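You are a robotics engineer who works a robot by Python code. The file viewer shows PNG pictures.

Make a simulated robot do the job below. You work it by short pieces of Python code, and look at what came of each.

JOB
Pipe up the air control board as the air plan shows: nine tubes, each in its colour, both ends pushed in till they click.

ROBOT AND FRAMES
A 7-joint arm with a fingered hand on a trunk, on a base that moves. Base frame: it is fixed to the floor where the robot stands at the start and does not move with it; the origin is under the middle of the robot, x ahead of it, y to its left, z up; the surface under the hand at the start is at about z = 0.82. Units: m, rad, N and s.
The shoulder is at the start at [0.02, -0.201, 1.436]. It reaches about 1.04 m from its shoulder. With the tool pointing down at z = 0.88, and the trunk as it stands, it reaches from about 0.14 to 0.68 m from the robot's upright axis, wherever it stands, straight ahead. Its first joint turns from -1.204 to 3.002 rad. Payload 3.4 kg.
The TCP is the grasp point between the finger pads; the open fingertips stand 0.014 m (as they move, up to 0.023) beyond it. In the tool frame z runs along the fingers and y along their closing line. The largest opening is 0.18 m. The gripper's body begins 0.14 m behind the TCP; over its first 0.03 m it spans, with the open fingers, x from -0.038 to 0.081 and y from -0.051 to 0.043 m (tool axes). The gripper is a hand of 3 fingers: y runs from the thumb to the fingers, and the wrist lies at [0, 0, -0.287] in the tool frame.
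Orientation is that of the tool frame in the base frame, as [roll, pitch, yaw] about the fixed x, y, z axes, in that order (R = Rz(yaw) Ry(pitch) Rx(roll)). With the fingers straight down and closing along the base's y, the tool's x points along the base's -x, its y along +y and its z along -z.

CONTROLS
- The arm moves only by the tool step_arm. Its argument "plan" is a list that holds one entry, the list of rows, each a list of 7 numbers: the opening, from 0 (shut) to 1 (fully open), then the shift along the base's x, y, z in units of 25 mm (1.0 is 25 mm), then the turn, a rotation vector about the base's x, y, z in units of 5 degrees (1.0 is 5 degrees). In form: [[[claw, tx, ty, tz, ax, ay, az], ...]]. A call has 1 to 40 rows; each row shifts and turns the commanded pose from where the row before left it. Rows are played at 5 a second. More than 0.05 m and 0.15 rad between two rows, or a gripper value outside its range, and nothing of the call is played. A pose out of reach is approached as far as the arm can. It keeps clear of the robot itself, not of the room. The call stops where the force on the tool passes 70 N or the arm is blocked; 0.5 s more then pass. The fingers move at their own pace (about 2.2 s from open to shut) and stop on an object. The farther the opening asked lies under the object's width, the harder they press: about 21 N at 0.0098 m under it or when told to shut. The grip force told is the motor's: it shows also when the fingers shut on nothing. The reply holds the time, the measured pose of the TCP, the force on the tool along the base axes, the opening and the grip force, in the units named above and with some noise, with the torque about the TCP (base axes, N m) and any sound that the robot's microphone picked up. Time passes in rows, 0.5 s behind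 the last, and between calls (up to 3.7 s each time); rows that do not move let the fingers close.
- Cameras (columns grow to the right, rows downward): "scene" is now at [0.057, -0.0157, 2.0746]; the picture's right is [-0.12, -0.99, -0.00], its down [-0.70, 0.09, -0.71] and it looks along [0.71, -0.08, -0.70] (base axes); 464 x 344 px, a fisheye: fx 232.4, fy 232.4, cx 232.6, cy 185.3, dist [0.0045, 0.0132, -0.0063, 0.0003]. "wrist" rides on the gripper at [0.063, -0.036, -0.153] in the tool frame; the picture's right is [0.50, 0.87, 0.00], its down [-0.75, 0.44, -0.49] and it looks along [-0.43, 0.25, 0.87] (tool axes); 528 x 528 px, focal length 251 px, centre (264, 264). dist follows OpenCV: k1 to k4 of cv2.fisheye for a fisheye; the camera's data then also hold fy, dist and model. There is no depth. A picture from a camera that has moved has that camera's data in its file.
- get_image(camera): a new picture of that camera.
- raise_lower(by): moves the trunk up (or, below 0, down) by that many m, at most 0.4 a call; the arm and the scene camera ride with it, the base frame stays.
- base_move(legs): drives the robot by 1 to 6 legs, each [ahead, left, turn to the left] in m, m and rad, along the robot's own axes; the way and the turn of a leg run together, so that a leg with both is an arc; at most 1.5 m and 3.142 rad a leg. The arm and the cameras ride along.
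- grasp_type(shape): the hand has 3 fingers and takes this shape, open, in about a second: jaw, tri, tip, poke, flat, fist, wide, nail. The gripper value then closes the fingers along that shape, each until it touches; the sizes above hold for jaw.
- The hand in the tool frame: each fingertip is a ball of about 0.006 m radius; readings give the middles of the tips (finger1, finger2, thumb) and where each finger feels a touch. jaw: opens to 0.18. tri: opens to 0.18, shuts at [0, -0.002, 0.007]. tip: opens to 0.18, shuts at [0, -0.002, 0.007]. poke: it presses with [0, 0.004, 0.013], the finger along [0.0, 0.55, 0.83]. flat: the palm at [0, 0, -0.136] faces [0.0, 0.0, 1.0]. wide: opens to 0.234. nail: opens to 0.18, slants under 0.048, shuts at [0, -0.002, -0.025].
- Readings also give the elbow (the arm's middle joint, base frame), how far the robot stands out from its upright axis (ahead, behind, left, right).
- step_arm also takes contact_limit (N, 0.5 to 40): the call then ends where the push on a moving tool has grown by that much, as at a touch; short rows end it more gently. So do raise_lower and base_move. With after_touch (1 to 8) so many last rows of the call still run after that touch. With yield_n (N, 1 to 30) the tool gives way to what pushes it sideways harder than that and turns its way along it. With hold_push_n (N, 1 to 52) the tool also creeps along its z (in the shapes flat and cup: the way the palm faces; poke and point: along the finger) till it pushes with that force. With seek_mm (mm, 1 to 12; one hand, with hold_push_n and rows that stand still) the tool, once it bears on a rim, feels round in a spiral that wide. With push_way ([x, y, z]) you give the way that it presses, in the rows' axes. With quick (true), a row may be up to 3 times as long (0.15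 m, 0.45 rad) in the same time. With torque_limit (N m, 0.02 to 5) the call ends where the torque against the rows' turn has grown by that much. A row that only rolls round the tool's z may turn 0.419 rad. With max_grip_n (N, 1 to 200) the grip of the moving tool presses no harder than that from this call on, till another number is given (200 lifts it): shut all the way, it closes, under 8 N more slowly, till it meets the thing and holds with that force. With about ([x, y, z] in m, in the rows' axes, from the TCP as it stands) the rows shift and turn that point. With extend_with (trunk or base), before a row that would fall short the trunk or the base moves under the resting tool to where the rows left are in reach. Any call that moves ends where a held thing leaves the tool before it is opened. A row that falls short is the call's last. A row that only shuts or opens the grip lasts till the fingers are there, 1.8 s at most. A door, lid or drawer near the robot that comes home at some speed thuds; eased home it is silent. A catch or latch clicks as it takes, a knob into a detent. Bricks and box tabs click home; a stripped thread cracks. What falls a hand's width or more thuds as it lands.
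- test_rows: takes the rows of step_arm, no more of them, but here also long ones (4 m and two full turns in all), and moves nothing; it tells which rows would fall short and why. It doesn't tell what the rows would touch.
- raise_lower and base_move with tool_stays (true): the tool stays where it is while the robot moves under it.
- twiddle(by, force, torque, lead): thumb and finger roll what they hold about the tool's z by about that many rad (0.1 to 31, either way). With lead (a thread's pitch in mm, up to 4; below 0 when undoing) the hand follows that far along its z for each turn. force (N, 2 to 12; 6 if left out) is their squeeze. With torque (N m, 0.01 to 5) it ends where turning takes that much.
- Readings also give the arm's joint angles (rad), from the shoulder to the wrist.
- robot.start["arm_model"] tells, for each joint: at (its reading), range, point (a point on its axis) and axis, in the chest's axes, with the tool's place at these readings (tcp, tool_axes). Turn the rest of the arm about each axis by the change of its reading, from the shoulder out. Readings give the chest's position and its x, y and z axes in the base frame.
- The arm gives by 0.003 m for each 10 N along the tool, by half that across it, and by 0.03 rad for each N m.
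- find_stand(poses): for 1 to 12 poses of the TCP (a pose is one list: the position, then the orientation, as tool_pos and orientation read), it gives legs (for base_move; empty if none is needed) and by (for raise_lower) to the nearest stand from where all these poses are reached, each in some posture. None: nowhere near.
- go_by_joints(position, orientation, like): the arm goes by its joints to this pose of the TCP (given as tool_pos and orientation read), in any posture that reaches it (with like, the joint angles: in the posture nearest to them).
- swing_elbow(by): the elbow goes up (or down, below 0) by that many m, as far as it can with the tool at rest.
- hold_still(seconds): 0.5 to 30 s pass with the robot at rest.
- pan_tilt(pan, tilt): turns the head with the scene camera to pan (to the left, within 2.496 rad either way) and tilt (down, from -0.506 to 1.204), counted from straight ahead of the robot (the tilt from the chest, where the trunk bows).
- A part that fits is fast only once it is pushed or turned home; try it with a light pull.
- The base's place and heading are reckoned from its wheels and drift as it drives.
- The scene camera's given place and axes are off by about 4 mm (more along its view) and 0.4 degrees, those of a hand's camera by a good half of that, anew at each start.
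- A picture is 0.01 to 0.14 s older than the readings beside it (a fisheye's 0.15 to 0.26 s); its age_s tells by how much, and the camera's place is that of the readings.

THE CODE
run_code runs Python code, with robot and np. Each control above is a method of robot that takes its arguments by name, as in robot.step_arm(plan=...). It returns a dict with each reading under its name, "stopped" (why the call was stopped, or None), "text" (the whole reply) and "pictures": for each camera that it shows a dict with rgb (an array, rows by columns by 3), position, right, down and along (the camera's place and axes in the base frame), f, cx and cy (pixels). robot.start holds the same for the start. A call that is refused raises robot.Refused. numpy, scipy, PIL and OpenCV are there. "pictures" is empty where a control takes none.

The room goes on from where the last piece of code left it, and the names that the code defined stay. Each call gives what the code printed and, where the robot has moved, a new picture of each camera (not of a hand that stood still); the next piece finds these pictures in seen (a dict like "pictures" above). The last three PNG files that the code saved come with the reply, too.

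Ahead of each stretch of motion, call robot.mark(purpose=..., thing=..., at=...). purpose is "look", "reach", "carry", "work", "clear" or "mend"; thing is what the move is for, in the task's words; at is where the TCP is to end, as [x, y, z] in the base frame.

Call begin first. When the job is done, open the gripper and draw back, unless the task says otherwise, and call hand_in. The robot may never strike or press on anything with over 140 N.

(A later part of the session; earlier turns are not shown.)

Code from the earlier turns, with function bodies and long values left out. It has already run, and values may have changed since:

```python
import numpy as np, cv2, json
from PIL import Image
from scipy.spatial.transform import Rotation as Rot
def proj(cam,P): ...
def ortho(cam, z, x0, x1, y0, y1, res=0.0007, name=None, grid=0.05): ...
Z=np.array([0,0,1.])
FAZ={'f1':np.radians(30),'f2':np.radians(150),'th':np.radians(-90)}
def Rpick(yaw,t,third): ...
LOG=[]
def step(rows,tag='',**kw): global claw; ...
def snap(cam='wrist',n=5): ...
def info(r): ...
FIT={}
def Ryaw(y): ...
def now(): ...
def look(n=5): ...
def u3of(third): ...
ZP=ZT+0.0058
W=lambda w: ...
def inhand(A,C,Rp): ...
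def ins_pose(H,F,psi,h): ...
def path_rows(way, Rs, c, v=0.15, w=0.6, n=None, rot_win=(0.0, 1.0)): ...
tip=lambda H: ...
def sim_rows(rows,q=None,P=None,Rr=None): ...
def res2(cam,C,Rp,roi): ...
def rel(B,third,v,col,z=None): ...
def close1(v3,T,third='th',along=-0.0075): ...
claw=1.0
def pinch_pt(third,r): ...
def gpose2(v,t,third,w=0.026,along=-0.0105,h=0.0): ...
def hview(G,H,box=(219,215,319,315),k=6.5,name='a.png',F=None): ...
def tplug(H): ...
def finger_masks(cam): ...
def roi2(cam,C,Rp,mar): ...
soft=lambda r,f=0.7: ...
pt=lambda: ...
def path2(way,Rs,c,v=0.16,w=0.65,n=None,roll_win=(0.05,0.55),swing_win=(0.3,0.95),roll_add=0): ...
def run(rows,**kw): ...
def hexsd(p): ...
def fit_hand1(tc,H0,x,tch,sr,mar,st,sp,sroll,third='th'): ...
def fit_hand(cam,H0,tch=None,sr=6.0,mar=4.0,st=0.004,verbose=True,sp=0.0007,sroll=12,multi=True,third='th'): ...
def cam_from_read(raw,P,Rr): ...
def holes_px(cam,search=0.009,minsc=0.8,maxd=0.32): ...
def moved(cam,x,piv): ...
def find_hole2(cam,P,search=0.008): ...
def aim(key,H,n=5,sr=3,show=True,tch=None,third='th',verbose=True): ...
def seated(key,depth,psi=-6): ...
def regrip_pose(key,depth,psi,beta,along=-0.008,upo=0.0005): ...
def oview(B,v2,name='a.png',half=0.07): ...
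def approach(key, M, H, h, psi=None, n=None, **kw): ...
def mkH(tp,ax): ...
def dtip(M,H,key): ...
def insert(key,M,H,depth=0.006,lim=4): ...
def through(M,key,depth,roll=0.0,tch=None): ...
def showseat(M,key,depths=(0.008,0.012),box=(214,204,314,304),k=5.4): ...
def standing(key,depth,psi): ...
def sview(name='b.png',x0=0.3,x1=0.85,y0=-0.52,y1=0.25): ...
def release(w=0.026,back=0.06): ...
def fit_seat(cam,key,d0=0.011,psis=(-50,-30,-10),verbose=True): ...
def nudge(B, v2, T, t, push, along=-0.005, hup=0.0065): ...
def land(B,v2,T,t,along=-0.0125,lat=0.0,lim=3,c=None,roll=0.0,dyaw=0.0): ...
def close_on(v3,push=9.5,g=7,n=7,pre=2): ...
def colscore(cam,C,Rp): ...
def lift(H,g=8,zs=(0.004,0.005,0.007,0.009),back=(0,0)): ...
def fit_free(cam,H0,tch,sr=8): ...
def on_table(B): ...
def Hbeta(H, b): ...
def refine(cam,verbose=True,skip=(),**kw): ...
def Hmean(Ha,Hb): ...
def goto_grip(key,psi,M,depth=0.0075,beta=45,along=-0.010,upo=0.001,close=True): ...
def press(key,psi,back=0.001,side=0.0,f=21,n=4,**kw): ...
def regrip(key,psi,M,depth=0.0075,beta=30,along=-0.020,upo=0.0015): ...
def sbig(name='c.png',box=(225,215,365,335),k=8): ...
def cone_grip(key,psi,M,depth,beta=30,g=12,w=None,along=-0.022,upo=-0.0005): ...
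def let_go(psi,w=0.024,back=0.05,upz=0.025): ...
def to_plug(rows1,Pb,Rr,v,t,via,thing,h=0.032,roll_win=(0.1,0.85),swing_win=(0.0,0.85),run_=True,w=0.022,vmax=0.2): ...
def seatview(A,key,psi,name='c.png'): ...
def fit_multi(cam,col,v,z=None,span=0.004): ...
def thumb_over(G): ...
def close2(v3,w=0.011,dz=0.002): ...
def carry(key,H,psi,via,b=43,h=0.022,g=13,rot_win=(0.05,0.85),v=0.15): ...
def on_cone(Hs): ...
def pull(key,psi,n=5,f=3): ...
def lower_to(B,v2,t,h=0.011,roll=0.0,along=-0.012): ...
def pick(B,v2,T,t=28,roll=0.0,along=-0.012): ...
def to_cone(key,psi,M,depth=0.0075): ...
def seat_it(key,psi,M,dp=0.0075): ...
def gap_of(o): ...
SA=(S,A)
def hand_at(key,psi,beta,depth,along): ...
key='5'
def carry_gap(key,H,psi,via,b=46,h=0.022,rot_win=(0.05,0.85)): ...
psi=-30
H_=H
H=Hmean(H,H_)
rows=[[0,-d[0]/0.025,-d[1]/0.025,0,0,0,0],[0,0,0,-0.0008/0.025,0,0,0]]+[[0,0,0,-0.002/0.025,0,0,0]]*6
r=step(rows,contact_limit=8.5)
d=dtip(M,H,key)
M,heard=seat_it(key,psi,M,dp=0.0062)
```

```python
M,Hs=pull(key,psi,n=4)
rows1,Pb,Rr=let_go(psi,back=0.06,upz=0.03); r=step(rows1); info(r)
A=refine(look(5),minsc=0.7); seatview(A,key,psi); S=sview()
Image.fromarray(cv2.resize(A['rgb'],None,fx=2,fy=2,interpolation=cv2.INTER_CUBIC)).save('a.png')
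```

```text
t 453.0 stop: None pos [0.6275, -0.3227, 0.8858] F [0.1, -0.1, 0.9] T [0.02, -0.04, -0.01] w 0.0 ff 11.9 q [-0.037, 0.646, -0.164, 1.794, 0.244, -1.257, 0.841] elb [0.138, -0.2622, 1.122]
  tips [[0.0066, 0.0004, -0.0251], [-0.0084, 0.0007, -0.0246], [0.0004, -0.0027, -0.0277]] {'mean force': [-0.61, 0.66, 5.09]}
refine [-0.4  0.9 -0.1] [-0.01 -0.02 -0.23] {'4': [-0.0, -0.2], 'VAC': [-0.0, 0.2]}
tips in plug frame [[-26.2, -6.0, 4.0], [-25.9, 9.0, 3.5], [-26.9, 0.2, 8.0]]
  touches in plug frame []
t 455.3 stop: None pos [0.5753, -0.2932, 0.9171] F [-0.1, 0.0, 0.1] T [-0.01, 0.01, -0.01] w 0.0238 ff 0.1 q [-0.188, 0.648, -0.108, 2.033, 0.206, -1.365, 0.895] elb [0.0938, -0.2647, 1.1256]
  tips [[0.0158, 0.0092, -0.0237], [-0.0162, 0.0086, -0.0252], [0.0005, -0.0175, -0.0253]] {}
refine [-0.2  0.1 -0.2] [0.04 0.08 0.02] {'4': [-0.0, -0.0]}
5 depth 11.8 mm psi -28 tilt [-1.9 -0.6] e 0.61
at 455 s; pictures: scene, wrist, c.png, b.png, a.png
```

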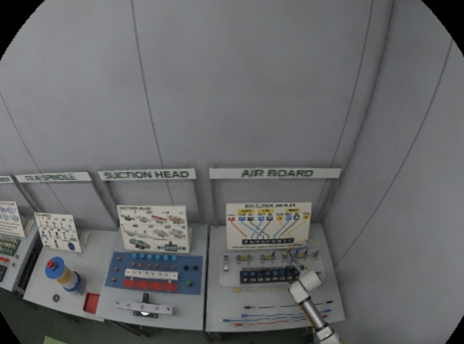

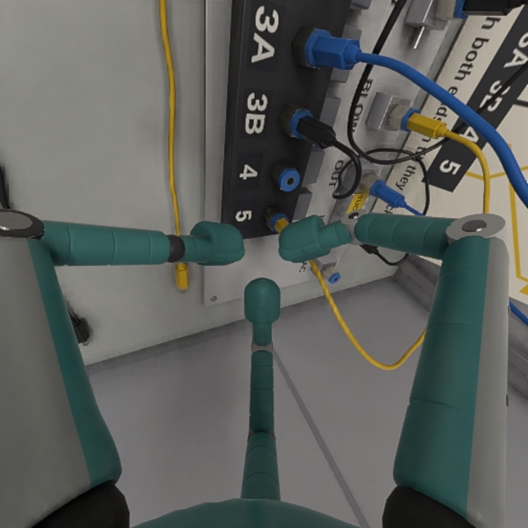

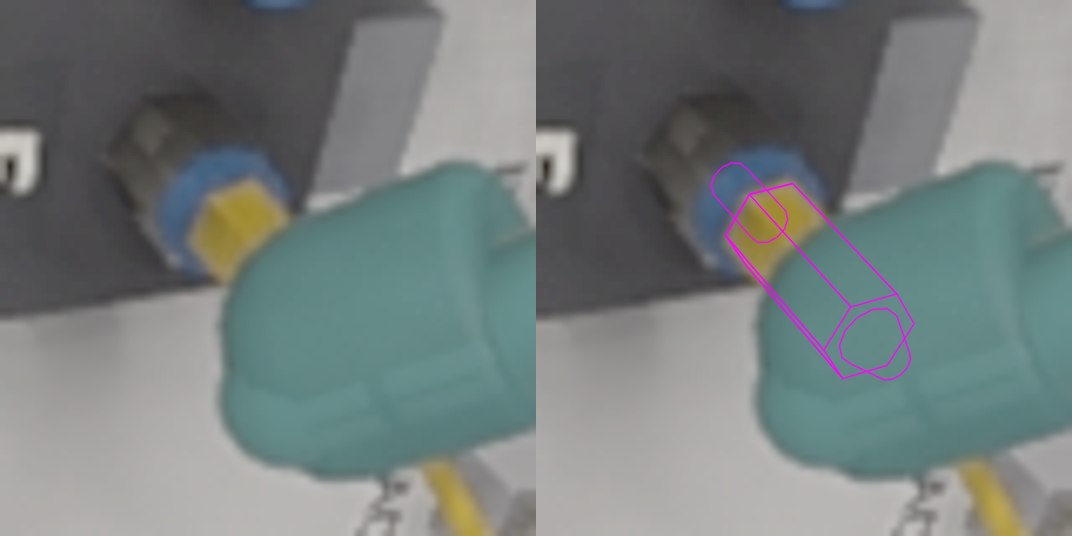

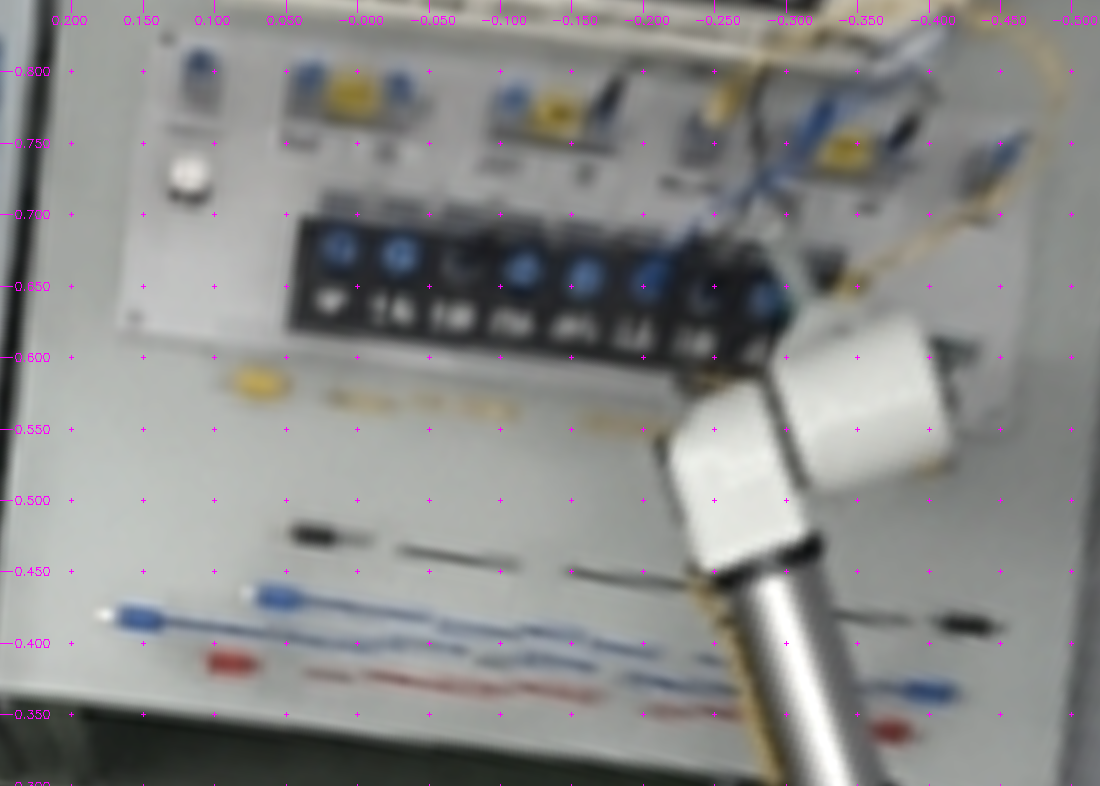

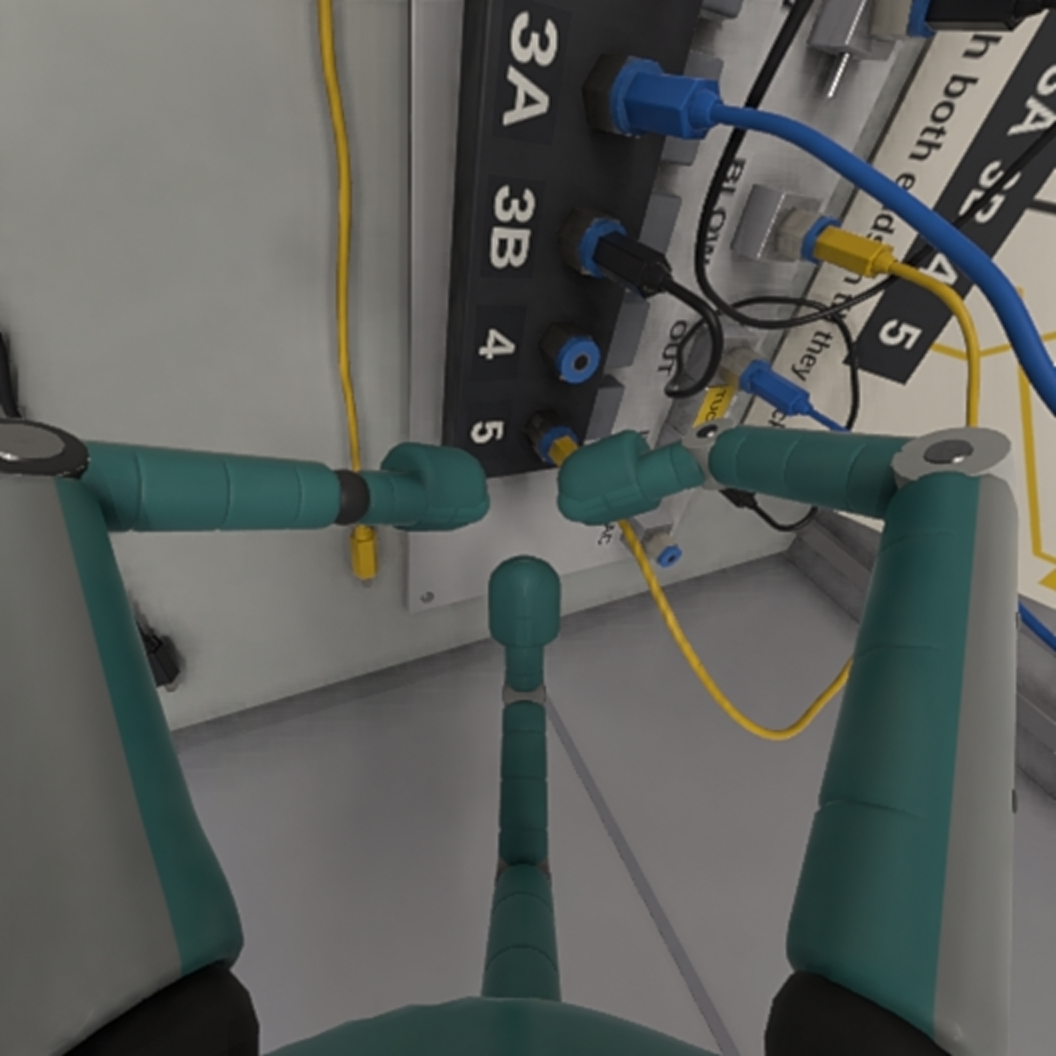

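```python
seenw=set()
for tag,r in LOG:
    k=(r.get('shape'),round(r['gripper_width'],3)) if 'gripper_width' in r else None
    if k and k[1]>0.024 and k not in seenw: seenw.add(k); print(k,r['time_s'],r['fingertips'])
A0=SA[1]
print(A0.keys())
v=np.array([0.579,0.066,np.radians(82),ZP]); print(proj(A0,v[[0,1,3]]))
try:
    v1,e=fit_multi(A0,'yellow',v,None,0.003); print(v1,np.degrees(v1[2]),e)
except Exception as ex: print(ex)
ortho(A0,0.828,0.54,0.70,-0.04,0.12,0.0002,'b.png',grid=0.02)
S=snap('scene',12); S=dict(S); S['position']=S['position']+np.array([-0.007,-0.002,0]); S['rgb']=np.clip(S['rgb']*1.5,0,255).astype(np.uint8)
ortho(S,0.828,0.54,0.76,-0.04,0.18,0.0003,'c.png',grid=0.02)
```

```text
('nail', 0.18) 0.9 [[0.0826, 0.0481, 0.0073], [-0.0833, 0.048, 0.0068], [0.0004, -0.0963, 0.0067]]
('nail', 0.09) 3.5 [[0.0443, 0.0257, 0.0079], [-0.0452, 0.0255, 0.0072], [0.0004, -0.0506, 0.0076]]
('nail', 0.051) 9.7 [[0.024, 0.0143, -0.021], [-0.0229, 0.0145, -0.02], [0.0001, -0.0286, -0.0224]]
('tip', 0.177) 10.6 [[0.0826, 0.0478, 0.0082], [-0.0836, 0.048, 0.0072], [0.0003, -0.0954, 0.0074]]
('tip', 0.028) 13.1 [[0.0151, 0.0089, 0.0061], [-0.0148, 0.0085, 0.0065], [0.0003, -0.0171, 0.0057]]
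('tip', 0.034) 14.8 [[0.0201, 0.0116, 0.0068], [-0.0201, 0.0122, 0.0076], [0.0004, -0.0228, 0.0071]]
('tip', 0.033) 17.0 [[0.0197, 0.0116, 0.0074], [-0.0202, 0.0111, 0.0072], [0.0004, -0.0228, 0.0071]]
('tip', 0.035) 41.7 [[0.0198, 0.0125, 0.0073], [-0.0201, 0.0119, 0.0071], [0.0002, -0.0234, 0.0069]]
('tip', 0.027) 52.9 [[0.0174, 0.0106, 0.008], [-0.0174, 0.0102, 0.0071], [0.0, -0.0201, 0.0075]]
('tip', 0.039) 77.1 [[0.0238, 0.0135, 0.0066], [-0.0227, 0.0127, 0.0073], [0.0002, -0.026, 0.0072]]
('tip', 0.036) 79.5 [[0.0216, 0.0113, 0.0066], [-0.0208, 0.0125, 0.0074], [-0.0006, -0.0242, 0.0071]]
('tip', 0.032) 88.8 [[0.0192, 0.0114, 0.0081], [-0.0191, 0.0114, 0.0077], [-0.0009, -0.0224, 0.0073]]
('tip', 0.037) 107.4 [[0.0208, 0.0124, 0.0072], [-0.0209, 0.0124, 0.0069], [0.0001, -0.025, 0.0067]]
('tip', 0.089) 110.5 [[0.0439, 0.0259, 0.0068], [-0.0447, 0.0265, 0.0064], [0.0003, -0.0511, 0.0075]]
('nail', 0.178) 111.4 [[0.0825, 0.0475, 0.007], [-0.0825, 0.0475, 0.0072], [0.0006, -0.0963, 0.0066]]
('nail', 0.026) 116.1 [[0.0169, 0.0092, -0.025], [-0.0166, 0.0098, -0.0232], [-0.0011, -0.0191, -0.0257]]
('nail', 0.06) 117.9 [[0.031, 0.018, -0.0089], [-0.0304, 0.0176, -0.0089], [-0.0004, -0.0366, -0.009]]
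('tip', 0.179) 118.8 [[0.0829, 0.0477, 0.0073], [-0.0826, 0.0476, 0.007], [0.0003, -0.0952, 0.008]]
('tip', 0.03) 138.2 [[0.0187, 0.0104, 0.0077], [-0.0196, 0.0101, 0.0078], [0.0003, -0.0253, 0.0083]]
('tip', 0.031) 146.4 [[0.0185, 0.011, 0.0067], [-0.0188, 0.0105, 0.0082], [-0.0001, -0.0221, 0.0076]]
('tip', 0.08) 157.4 [[0.0405, 0.0228, 0.0074], [-0.0399, 0.0238, 0.0065], [-0.0004, -0.0461, 0.0078]]
('nail', 0.179) 158.3 [[0.0831, 0.0482, 0.0067], [-0.0828, 0.0489, 0.0083], [-0.0003, -0.0946, 0.0064]]
('nail', 0.025) 165.0 [[0.0163, 0.0098, -0.0249], [-0.0167, 0.0093, -0.0259], [0.0005, -0.0193, -0.025]]
('nail', 0.028) 207.4 [[0.0183, 0.0095, -0.0254], [-0.0185, 0.0097, -0.0251], [-0.0001, -0.0204, -0.0255]]
dict_keys(['position', 'right', 'down', 'along', 'f', 'cx', 'cy', 'age_s', 'rgb', 'tool', 'tips', 'raw', 'hp'])
[140.06603411  46.34482461]
[0.57949773 0.06975788 1.43538144 0.8251    ] 82.24129869302774 0.4849778564119635
at 455 s; pictures: b.png, c.png
```

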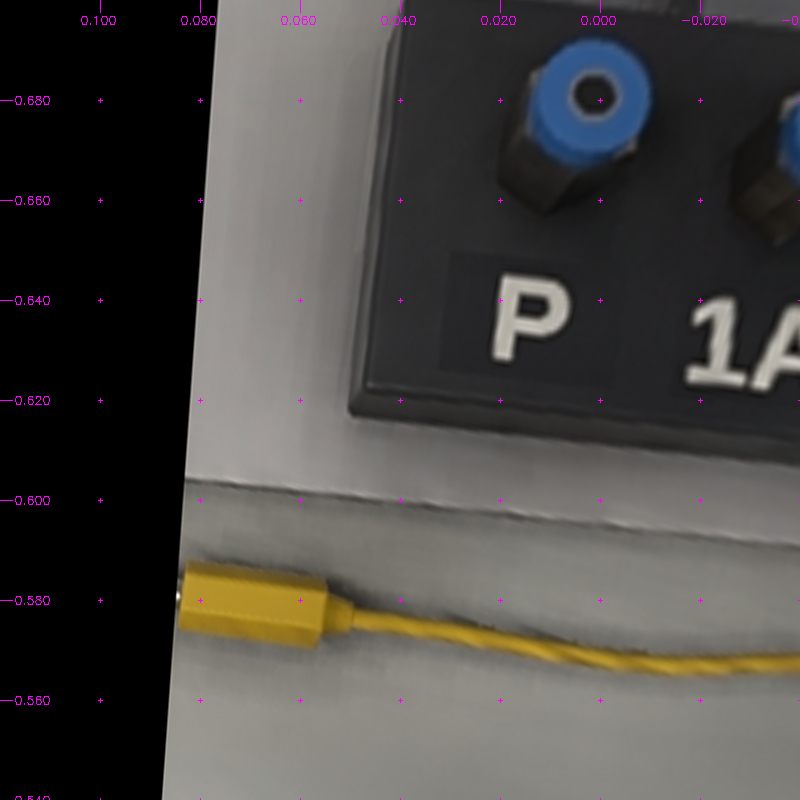

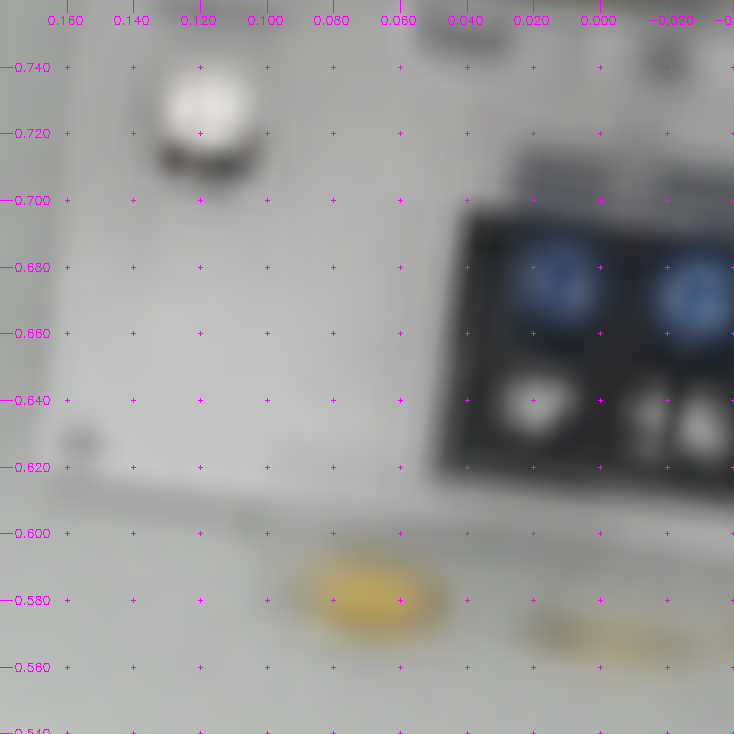

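```python
v=np.array([0.5795,0.0698,np.radians(82.2),ZP]); a=np.array([np.cos(v[2]),np.sin(v[2]),0]); b=np.cross(Z,a)
wN=0.076; Rn=Rpick(v[2],12,'th'); f1=u3of('f1')*(wN/2+0.0062)+Z*0.007
tgt=v[[0,1,3]]-a*0.003-b*0.0138+Z*0.0057; Pn=tgt-Rn@f1; P,Rr=now()
rows=path2([P,np.array([0.50,-0.24,0.95]),np.array([0.52,0.0,0.95]),Pn+[0,0,0.07],Pn+[0,0,0.024]],[Rr,Rn],W(wN),v=0.2,w=0.7,roll_win=(0.1,0.85),swing_win=(0.1,0.85))
for i in range(4): rows[i][0]=claw
print(len(rows),gap_of(sim_rows(rows)),robot.test_rows(plan=[rows])['text'][:60])
robot.mark(purpose='reach',thing='left plug of the second yellow tube',at=Pn.tolist())
r=step(rows); info(r); B=look(5); v2,T=rel(B,'th',v,None); oview(B,v2,'b.png'); hview(B,inhand(B,v2[[0,1,3]],Ryaw(v2[2])),box=(204,160,404,360),k=2.7)
```

```text
min wall gap elbow 0.155 wrist 0.245 err 0.0028 min|q6| 1.38 end q [ 0.14 -0.01 -0.32  1.81  0.23 -1.85  2.1 ] elb [ 0.2  -0.02  1.06]
16 0.1545368129375433 every row is in reach
fingertips at the last pose, as now be
t 459.0 stop: None pos [0.5582, 0.0877, 0.8643] F [0.2, -1.6, 0.0] T [-0.01, -0.03, -0.02] w 0.0758 ff 0.0 q [0.119, -0.157, -0.204, 1.792, 0.061, -1.873, 1.937] elb [0.1963, 0.0305, 1.0635]
  tips [[0.0378, 0.0218, 0.0072], [-0.0384, 0.0225, 0.0071], [-0.0005, -0.0447, 0.0064]] {}
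plug [0.5795 0.0678] 81.5 e 0.62 tips(al,lat,up) mm [[-1.1, -14.1, 27.6], [-3.3, 62.1, 27.5], [63.1, 25.5, 41.7]]
at 459 s; pictures: scene, wrist, b.png, a.png
```

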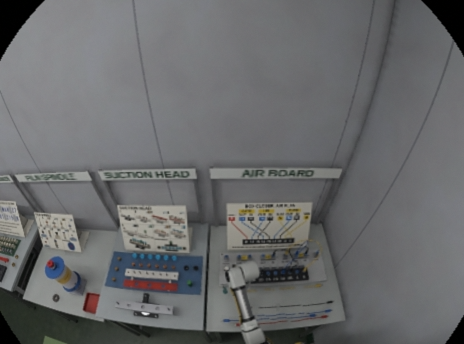

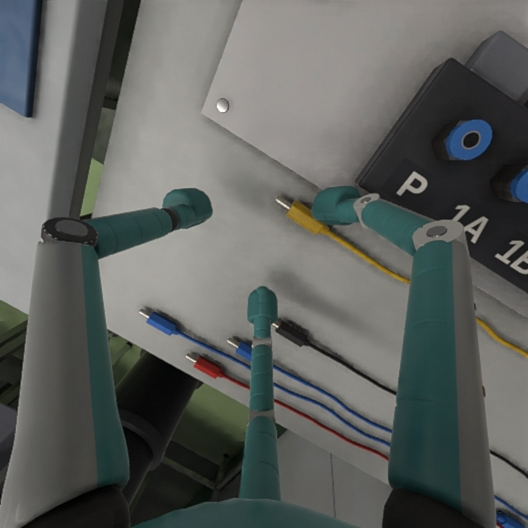

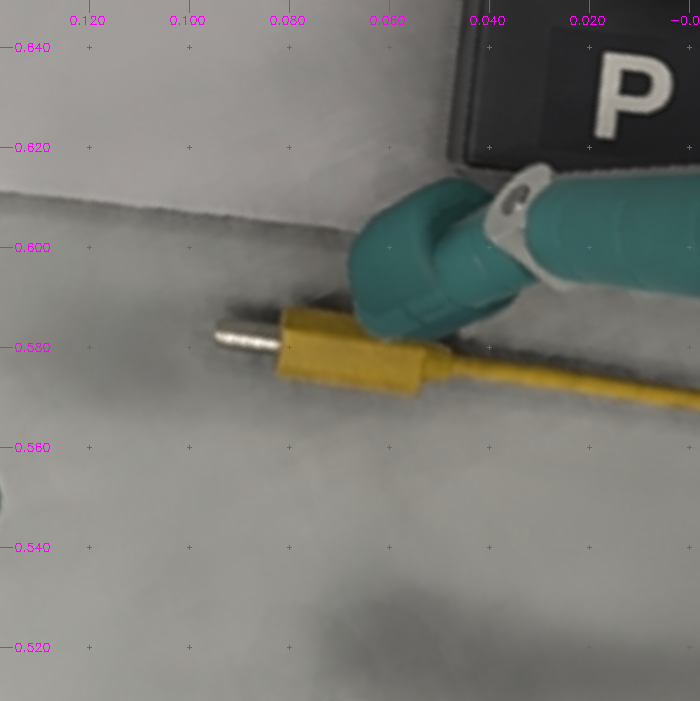

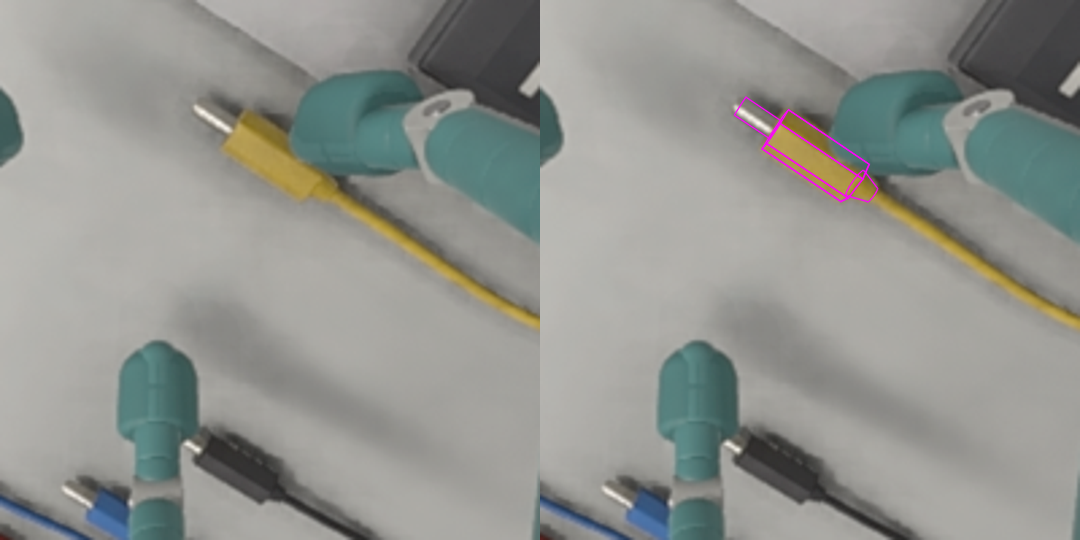

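```python
a=np.array([np.cos(v2[2]),np.sin(v2[2]),0]); b=np.cross(Z,a)
d=a*(-0.0035-T[0,0])+b*(-0.0138-T[0,1])+Z*(0.0052-T[0,2]); s=b*0.046
robot.mark(purpose='work',thing='slide the yellow plug away from the board edge to make room for the fingers',at=(now()[0]+d+s).tolist())
wl=[0.6,0.4,0,0,0]; rows=[[claw,d[0]*wl[i]/0.025,d[1]*wl[i]/0.025,d[2]/5/0.025,0,0,0] for i in range(5)]+[[claw,*(s/10/0.025),0,0,0]]*10
r=step(rows,contact_limit=4.5); info(r)
v3=v2.copy(); v3[:2]+=b[:2]*0.042; B=look(5); v3,T=rel(B,'th',v3,None); oview(B,v3,'b.png'); hview(B,inhand(B,v3[[0,1,3]],Ryaw(v3[2])),box=(204,160,404,360),k=2.7)
```

```text
t 462.5 stop: None pos [0.511, 0.0915, 0.8429] F [-0.1, -0.6, -0.1] T [0.01, -0.02, 0.01] w 0.0759 ff 0.2 q [-0.012, -0.155, -0.232, 1.871, 0.033, -1.824, 1.936] elb [0.1431, 0.0343, 1.0553]
  tips [[0.0378, 0.0218, 0.0072], [-0.0384, 0.0225, 0.0071], [-0.0005, -0.0447, 0.0064]] {}
plug [0.5352 0.0666] 99.4 e 0.64 tips(al,lat,up) mm [[-1.1, -11.6, 4.4], [20.1, 61.6, 4.3], [72.1, 6.4, 18.4]]
at 463 s; pictures: scene, wrist, b.png, a.png
```

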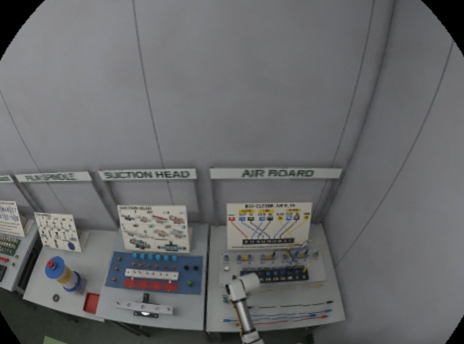

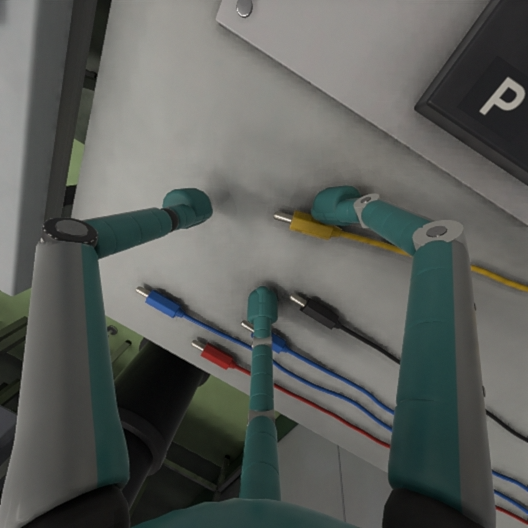

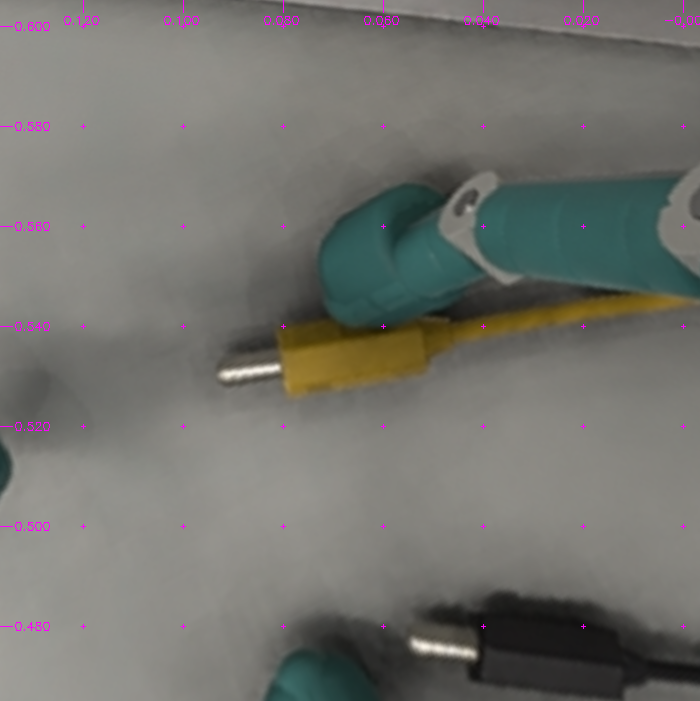

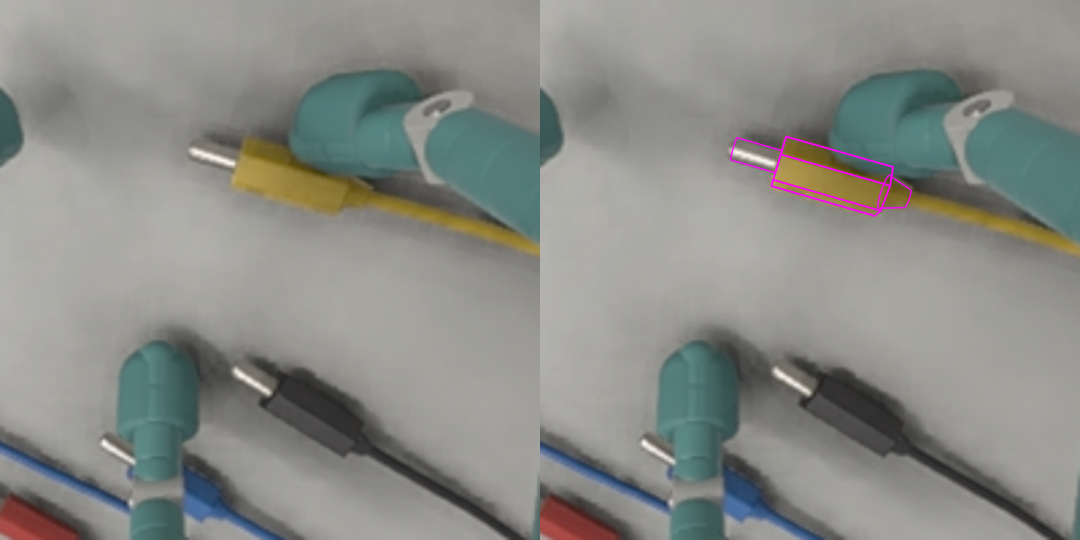

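```python
Pg,Rg=gpose2(v3,28,'th',0.022,along=-0.0125,h=0.014); P,Rr=B['tool']
robot.mark(purpose='reach',thing='left plug of the second yellow tube',at=(Pg-[0,0,0.014]).tolist())
rv=np.degrees(Rot.from_matrix(Rg@Rr.T).as_rotvec())/5; d=Pg-P
ws=[0.076,0.060,0.045,0.03,0.022,0.022,0.022,0.022]; wl=np.array([0.12,0.24,0.26,0.22,0.12,0.04,0,0]); wr=np.array([0,0.12,0.2,0.22,0.2,0.16,0.1,0]); zs=np.array([0.008,0.003,0,0,0,0,0,0]); zs=zs+(d[2]-zs.sum())*np.array([0,0,0,0.12,0.24,0.28,0.22,0.14])
rows=[[W(ws[i]),d[0]*wl[i]/0.025,d[1]*wl[i]/0.025,zs[i]/0.025,*(rv*wr[i])] for i in range(8)]
Pq,Rq=P.copy(),Rr.copy(); a=np.array([np.cos(v3[2]),np.sin(v3[2]),0]); b=np.cross(Z,a)
for i,r_ in enumerate(rows):
    Pq=Pq+np.array(r_[1:4])*0.025; Rq=Rot.from_rotvec(np.radians(np.array(r_[4:])*5)).as_matrix()@Rq; w_=ws[max(i-1,0)]; tz=np.clip(-0.021+(w_-0.051)*1.33,-0.025,0.007)
    print(i,[np.round(1000*np.array([a,b,Z])@(Pq+Rq@(u3of(f)*(w_/2+0.0062)+Z*tz)-v3[[0,1,3]])).tolist() for f in FAZ])
r=step(rows); info(r); B=look(5); v2,T=rel(B,'th',v3,None); oview(B,v2,'b.png'); hview(B,inhand(B,v2[[0,1,3]],Ryaw(v2[2])),box=(204,200,334,330),k=4.2)
```

```text
0 [[-4.0, -14.0, 13.0], [18.0, 59.0, 12.0], [69.0, 4.0, 26.0]]
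1 [[-8.0, -20.0, 15.0], [11.0, 54.0, 15.0], [64.0, 1.0, 30.0]]
2 [[-11.0, -20.0, 30.0], [2.0, 42.0, 30.0], [47.0, 1.0, 46.0]]
3 [[-15.0, -19.0, 41.0], [-8.0, 30.0, 42.0], [28.0, 0.0, 57.0]]
4 [[-13.0, -16.0, 34.0], [-11.0, 20.0, 35.0], [17.0, -0.0, 47.0]]
5 [[-12.0, -14.0, 26.0], [-12.0, 15.0, 26.0], [11.0, -0.0, 38.0]]
6 [[-12.0, -15.0, 19.0], [-12.0, 15.0, 19.0], [10.0, -0.0, 31.0]]
7 [[-12.0, -15.0, 15.0], [-12.0, 15.0, 15.0], [10.0, -0.0, 27.0]]
t 464.7 stop: None pos [0.5325, 0.0739, 0.8234] F [-0.1, 0.1, -0.1] T [0.0, 0.0, -0.02] w 0.021 ff 0.1 q [0.105, -0.042, -0.047, 1.705, 0.471, -1.841, 1.588] elb [0.1919, -0.0145, 1.0574]
  tips [[0.0143, 0.0074, -0.026], [-0.0144, 0.0091, -0.0251], [0.0001, -0.0168, -0.0247]] {}
plug [0.5342 0.0672] 99.4 e 0.60 tips(al,lat,up) mm [[-11.6, -14.5, 17.4], [-12.4, 14.2, 16.0], [10.4, -0.6, 27.9]]
at 465 s; pictures: scene, wrist, b.png, a.png
```

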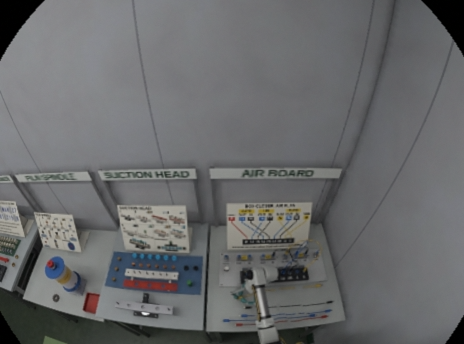

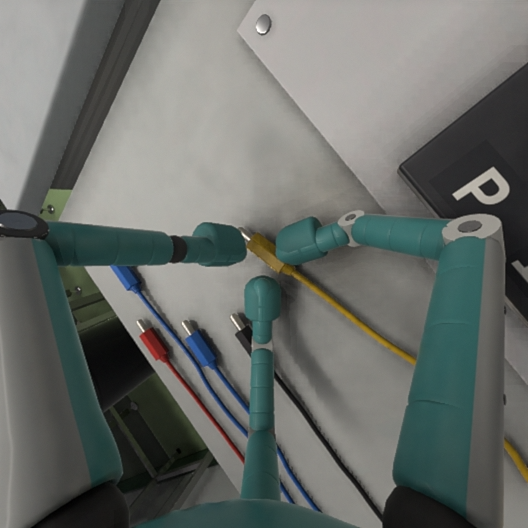

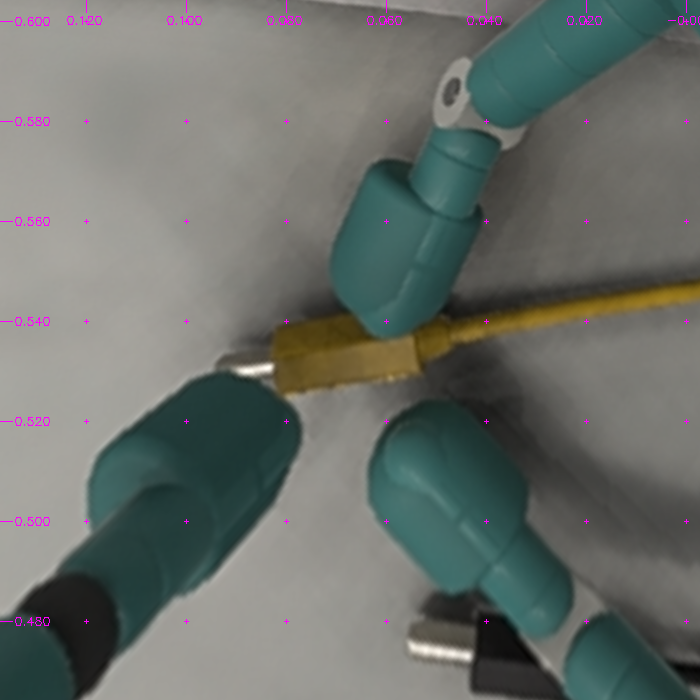

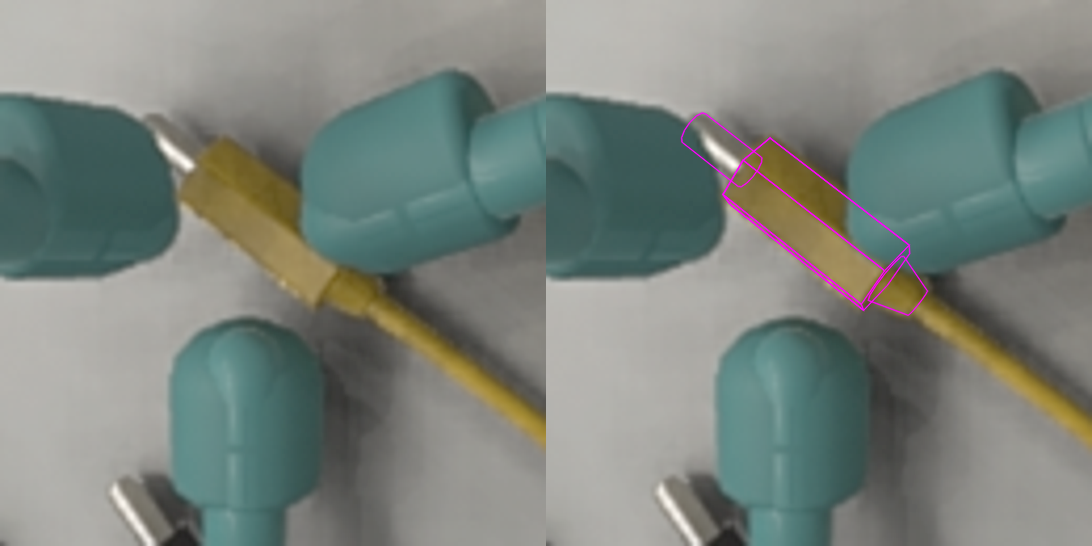

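```python
G,H,v4,T4=pick(B,v2,T,28)
```

```text
t 466.5 stop: stopped in row 7: the force on the tool changed by as much as was asked; the commanded pose now lies on the row's line, as far along as the tool got pos [0.5329, 0.0717, 0.8093] F [-0.4, -0.4, 1.2] T [-0.06, 0.03, 0.0] w 0.0212 ff 0.0 q [0.103, -0.033, -0.058, 1.672, 0.466, -1.803, 1.56] elb [0.1883, -0.0151, 1.0556]
  tips [[0.015, 0.008, -0.0252], [-0.0157, 0.0078, -0.0249], [0.0002, -0.0161, -0.0238]] {'touch': [[0.0198, 0.0165, -0.0188], [-0.0196, 0.0158, -0.0204], None], 'stopped in row 7': "the force on the tool changed by as much as was asked; the commanded pose now lies on the row's line, as far along as the tool got"}
plug [0.5344 0.0685] 98.4 e 0.85 tips(al,lat,up) mm [[-12.5, -16.1, 3.3], [-13.0, 14.6, 2.9], [9.1, -0.6, 13.2]]
dz -0.2
plug [0.5345 0.0685] 98.4 e 0.85 tips(al,lat,up) mm [[-12.5, -16.0, 3.1], [-12.9, 14.7, 2.7], [9.1, -0.5, 13.0]]
t 467.7 stop: None pos [0.5335, 0.0729, 0.8101] F [0.0, -1.0, 2.3] T [0.03, 0.02, -0.01] w 0.0141 ff 7.6 q [0.103, -0.035, -0.058, 1.67, 0.466, -1.799, 1.559] elb [0.1883, -0.0151, 1.0556]
  tips [[0.0109, 0.0049, -0.0258], [-0.0109, 0.0054, -0.0261], [0.0004, -0.0077, -0.0306]] {'mean force': [-0.32, -0.49, 2.38], 'touch': [[0.0057, 0.0057, -0.0203], [-0.0057, 0.0059, -0.0206], [-0.0008, -0.0059, -0.0226]]}
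  tips [[-9.3, -12.5, 4.1], [-10.4, 9.3, 4.0], [-0.7, -1.7, 14.2]] touch [[-7.6, -7.3, -1.1], [-8.1, 4.1, -1.1], [1.4, -0.5, 6.3]]
thumb touch above fingers mm [7.4 7.3]
at 468 s; pictures: scene, wrist, a.png
```

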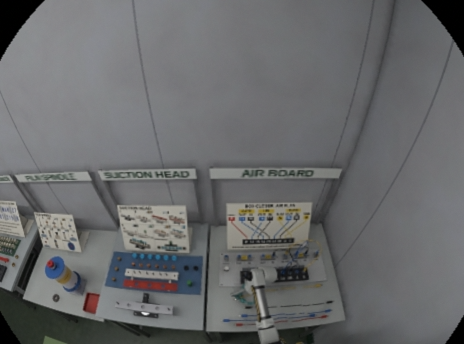

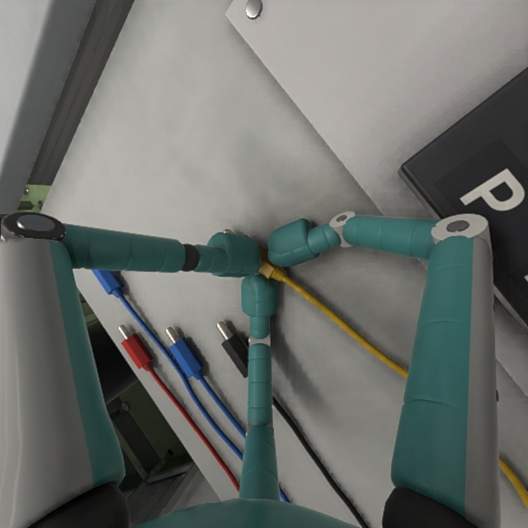

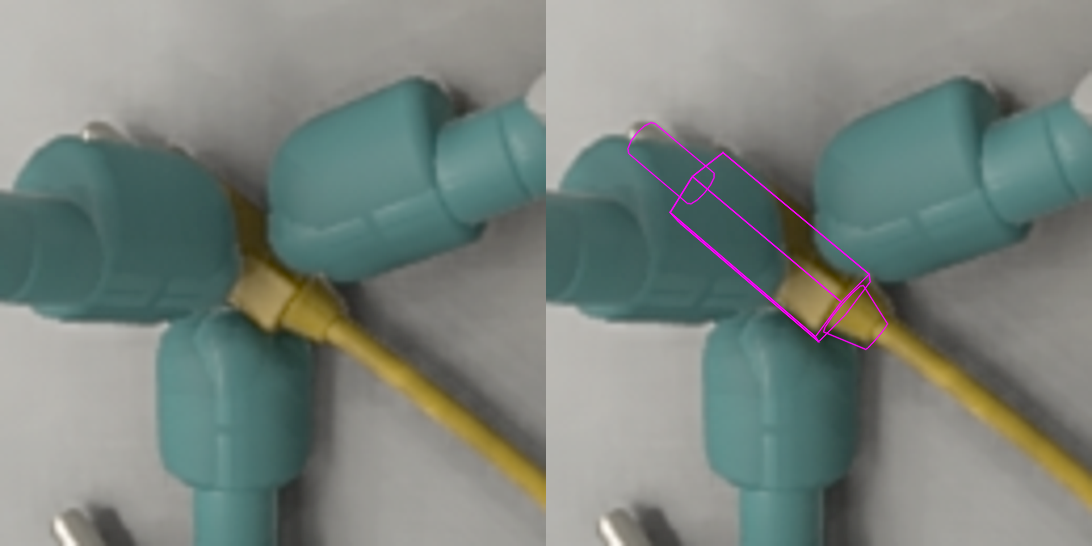

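```python
key='VAC'; psi=-8
robot.mark(purpose='carry',thing='yellow plug to VAC',at=(FIT[key]+[0,0,0.02]).tolist())
G,H=lift(H,g=9,zs=(0.004,0.007,0.010,0.013,0.014),back=(-0.003,-0.014))
via=[np.array([0.50,0.0,1.0]),np.array([0.44,-0.30,1.0]),np.array([0.48,-0.47,0.96]),np.array([0.64,-0.45,0.93])]
for p_ in (0,-8,-16): print(p_,carry_gap(key,H,p_,via))
Hp=Hbeta(H,47); Pi,Ri=ins_pose(Hp,FIT[key],psi,0.022); P,Rr=now()
rows=path_rows([P]+via+[Pi+[0,0,0.07],Pi],[Rr,Ri],0,v=0.17,w=0.55,rot_win=(0.05,0.85)); print(len(rows)); print(np.round(P+np.cumsum(np.array(rows)[:,1:4],0)*0.025,3)[::2])
```

```text
t 469.2 stop: None pos [0.5306, 0.0574, 0.856] F [-0.3, 0.0, 0.6] T [0.01, 0.04, 0.01] w 0.0121 ff 9.3 q [0.113, -0.033, -0.023, 1.794, 0.487, -1.939, 1.597] elb [0.1947, -0.0206, 1.0562]
  tips [[0.0107, 0.0044, -0.0265], [-0.0109, 0.0054, -0.0261], [0.0004, -0.0067, -0.0291]] {'touch': [[0.006, 0.0064, -0.0209], [-0.0057, 0.0057, -0.0216], [-0.0006, -0.0062, -0.0236]]}
shift [ 0.9 -1.   0.8] rot [4.4 5.4 2.8] e 0.64 axis [-0.028 -0.836  0.548] beta 56.8 tip [ -1.1 -24.5  -3.8] touch [[-9.5, -6.3, -2.1], [-8.9, 5.5, -2.1], [-0.2, 0.8, 6.5]]
min wall gap elbow 0.103 wrist -0.003 err 0.0002 min|q6| 0.79 end q [ 0.2   0.75  0.01  1.24  1.08 -0.79 -0.46] elb [ 0.21 -0.3   1.17]
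0 -0.0025953609211491896
min wall gap elbow 0.105 wrist 0.025 err 0.0002 min|q6| 0.71 end q [ 0.15  0.74 -0.04  1.31  0.87 -0.71 -0.14] elb [ 0.19 -0.29  1.16]
-8 0.02473913216090086
min wall gap elbow 0.107 wrist 0.052 err 0.0002 min|q6| 0.69 end q [ 0.13  0.73 -0.08  1.35  0.64 -0.69  0.17] elb [ 0.19 -0.29  1.15]
-16 0.05233597391542179
27
[[ 0.529  0.053  0.87 ]
 [ 0.521  0.03   0.898]
 [ 0.511 -0.007  0.924]
 [ 0.501 -0.056  0.945]
 [ 0.494 -0.114  0.96 ]
 [ 0.491 -0.177  0.969]
 [ 0.495 -0.243  0.972]
 [ 0.509 -0.308  0.971]
 [ 0.537 -0.367  0.965]
 [ 0.581 -0.41   0.958]
 [ 0.633 -0.433  0.952]
 [ 0.683 -0.44   0.946]
 [ 0.723 -0.438  0.933]
 [ 0.736 -0.437  0.905]]
at 469 s; pictures: scene, wrist, a.png
```

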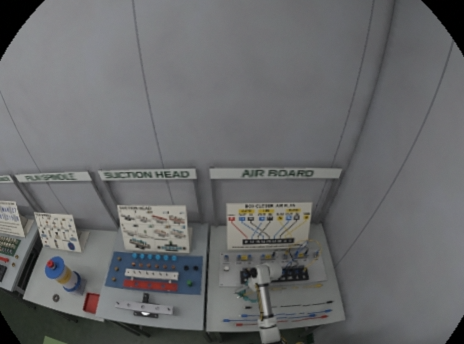

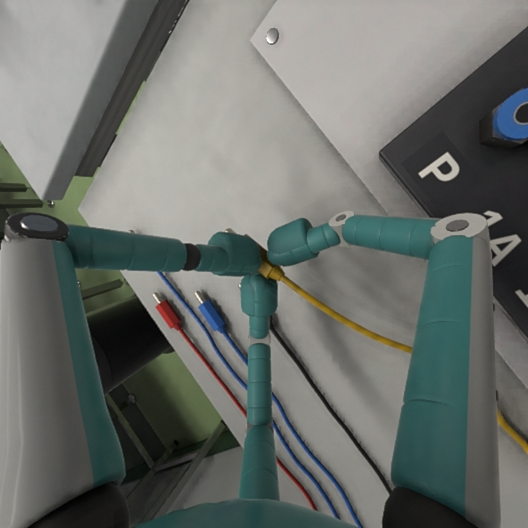

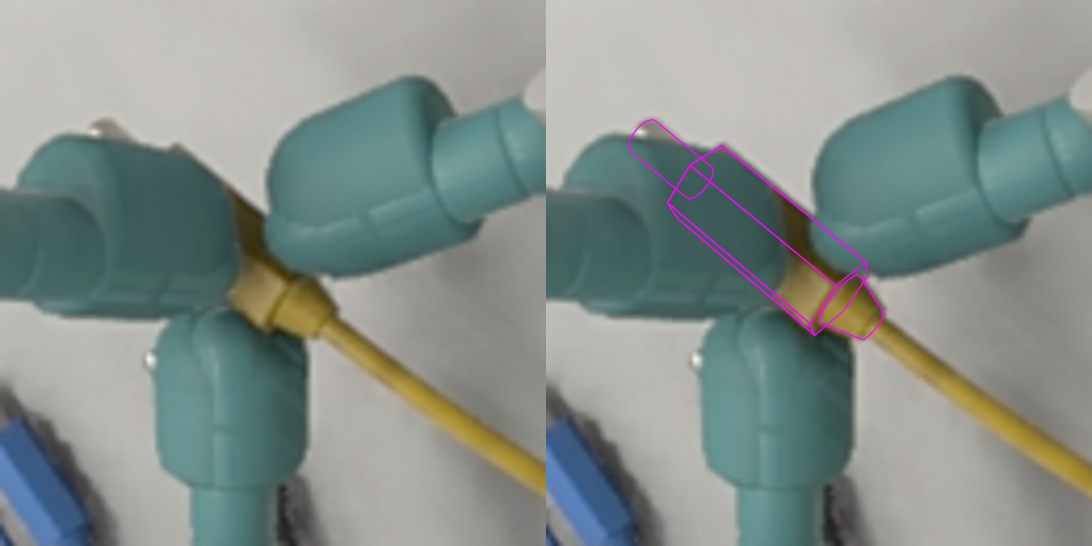

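```python
psi=-15
M,H=carry(key,H,psi,via,b=50,v=0.17)
```

```text
27 [ 0.737 -0.439  0.906]
min wall gap elbow 0.111 wrist 0.050 err 0.0002 min|q6| 0.59 end q [ 0.1   0.72 -0.07  1.35  0.64 -0.59  0.15] elb [ 0.18 -0.29  1.15]
every row is in reach
t 475.1 stop: None pos [0.7368, -0.4407, 0.9042] F [0.2, 0.6, -1.0] T [0.04, -0.01, -0.01] w 0.0076 ff 13.2 q [0.075, 0.848, -0.248, 1.377, 0.583, -0.478, 0.396] elb [0.1701, -0.3169, 1.1771]
  tips [[0.0103, 0.0032, -0.024], [-0.0109, 0.0046, -0.0253], [-0.0004, -0.0031, -0.0312]] {'touch': [[0.0058, 0.0038, -0.0194], [-0.0057, 0.0046, -0.0201], [-0.0003, -0.0016, -0.0251]]}
refine [-0.2 -0.6  0.2] [-0.11  0.02 -0.07] {'VAC': [-0.0, 0.1]}
shift [ 1.6 -0.2 -0.1] rot [-6.6 -6.   1.2] e 0.48 axis [-0.046 -0.828  0.559] beta 56.0 tip [ -1.4 -25.   -1.4] touch [[-8.3, -5.6, -1.3], [-8.8, 5.9, -0.9], [-6.7, 0.2, 6.6]]
tip-F mm [-3.4 -0.5 17.9] axis tilt deg [-5.8 -0. ]
at 476 s; pictures: scene, wrist, a.png
```

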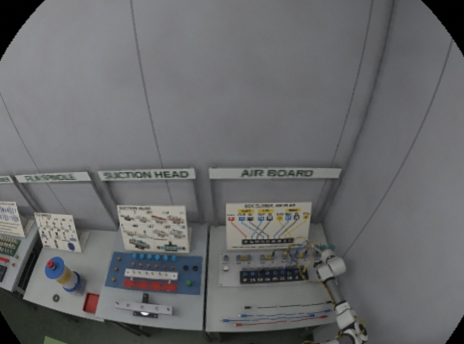

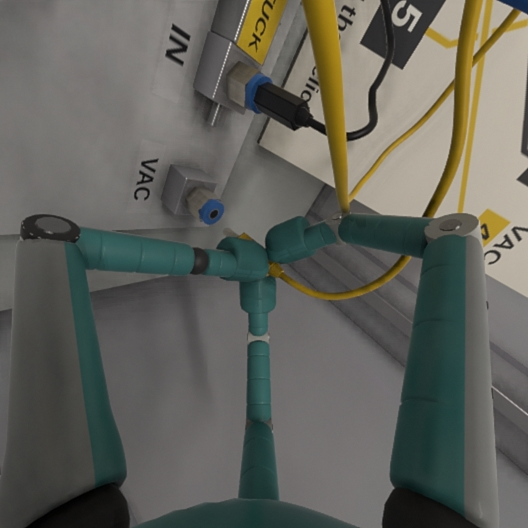

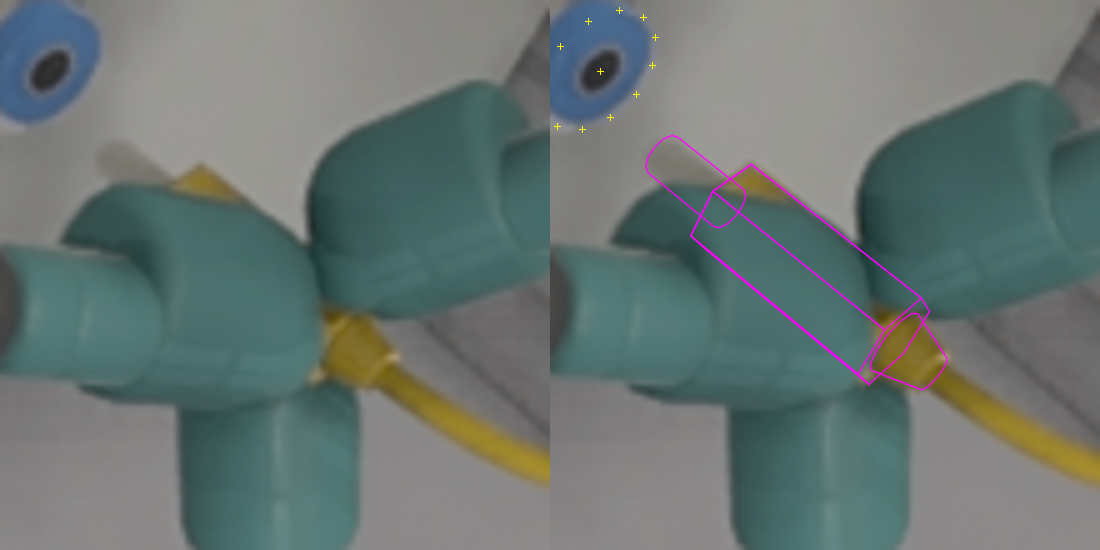

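```python
r=approach(key,M,H,0.003); H_=H; M,H,F,d=aim(key,H,sr=3); d_=dtip(M,H_,key)
```

```text
t 476.8 stop: None pos [0.7376, -0.439, 0.8909] F [-0.7, -0.5, -0.2] T [0.01, 0.0, -0.01] w 0.0058 ff 13.1 q [0.045, 0.778, -0.204, 1.318, 0.531, -0.333, 0.368] elb [0.1634, -0.3, 1.1589]
  tips [[0.0103, 0.0032, -0.024], [-0.0111, 0.004, -0.0244], [0.0005, -0.0016, -0.0316]] {'touch': [[0.0066, 0.0041, -0.0195], [-0.006, 0.0054, -0.0194], [0.0009, -0.0011, -0.025]]}
refine [0. 0. 0.] [0. 0. 0.] {}
shift [ 0.3 -0.2 -0.6] rot [-5.4  0.8 -0.4] e 0.68 axis [-0.038 -0.821  0.569] beta 55.3 tip [ -1.  -24.8  -0.5] touch [[-8.9, -6.1, -1.6], [-9.5, 6.5, -0.8], [-7.6, -1.4, 6.6]]
tip-F mm [0.1 0.2 2.1] axis tilt deg [0.5 0.3]
tip-F mm [-0.9 -0.1  2.4] tilt [-0.2 -0.1]
at 477 s; pictures: scene, wrist, a.png
```

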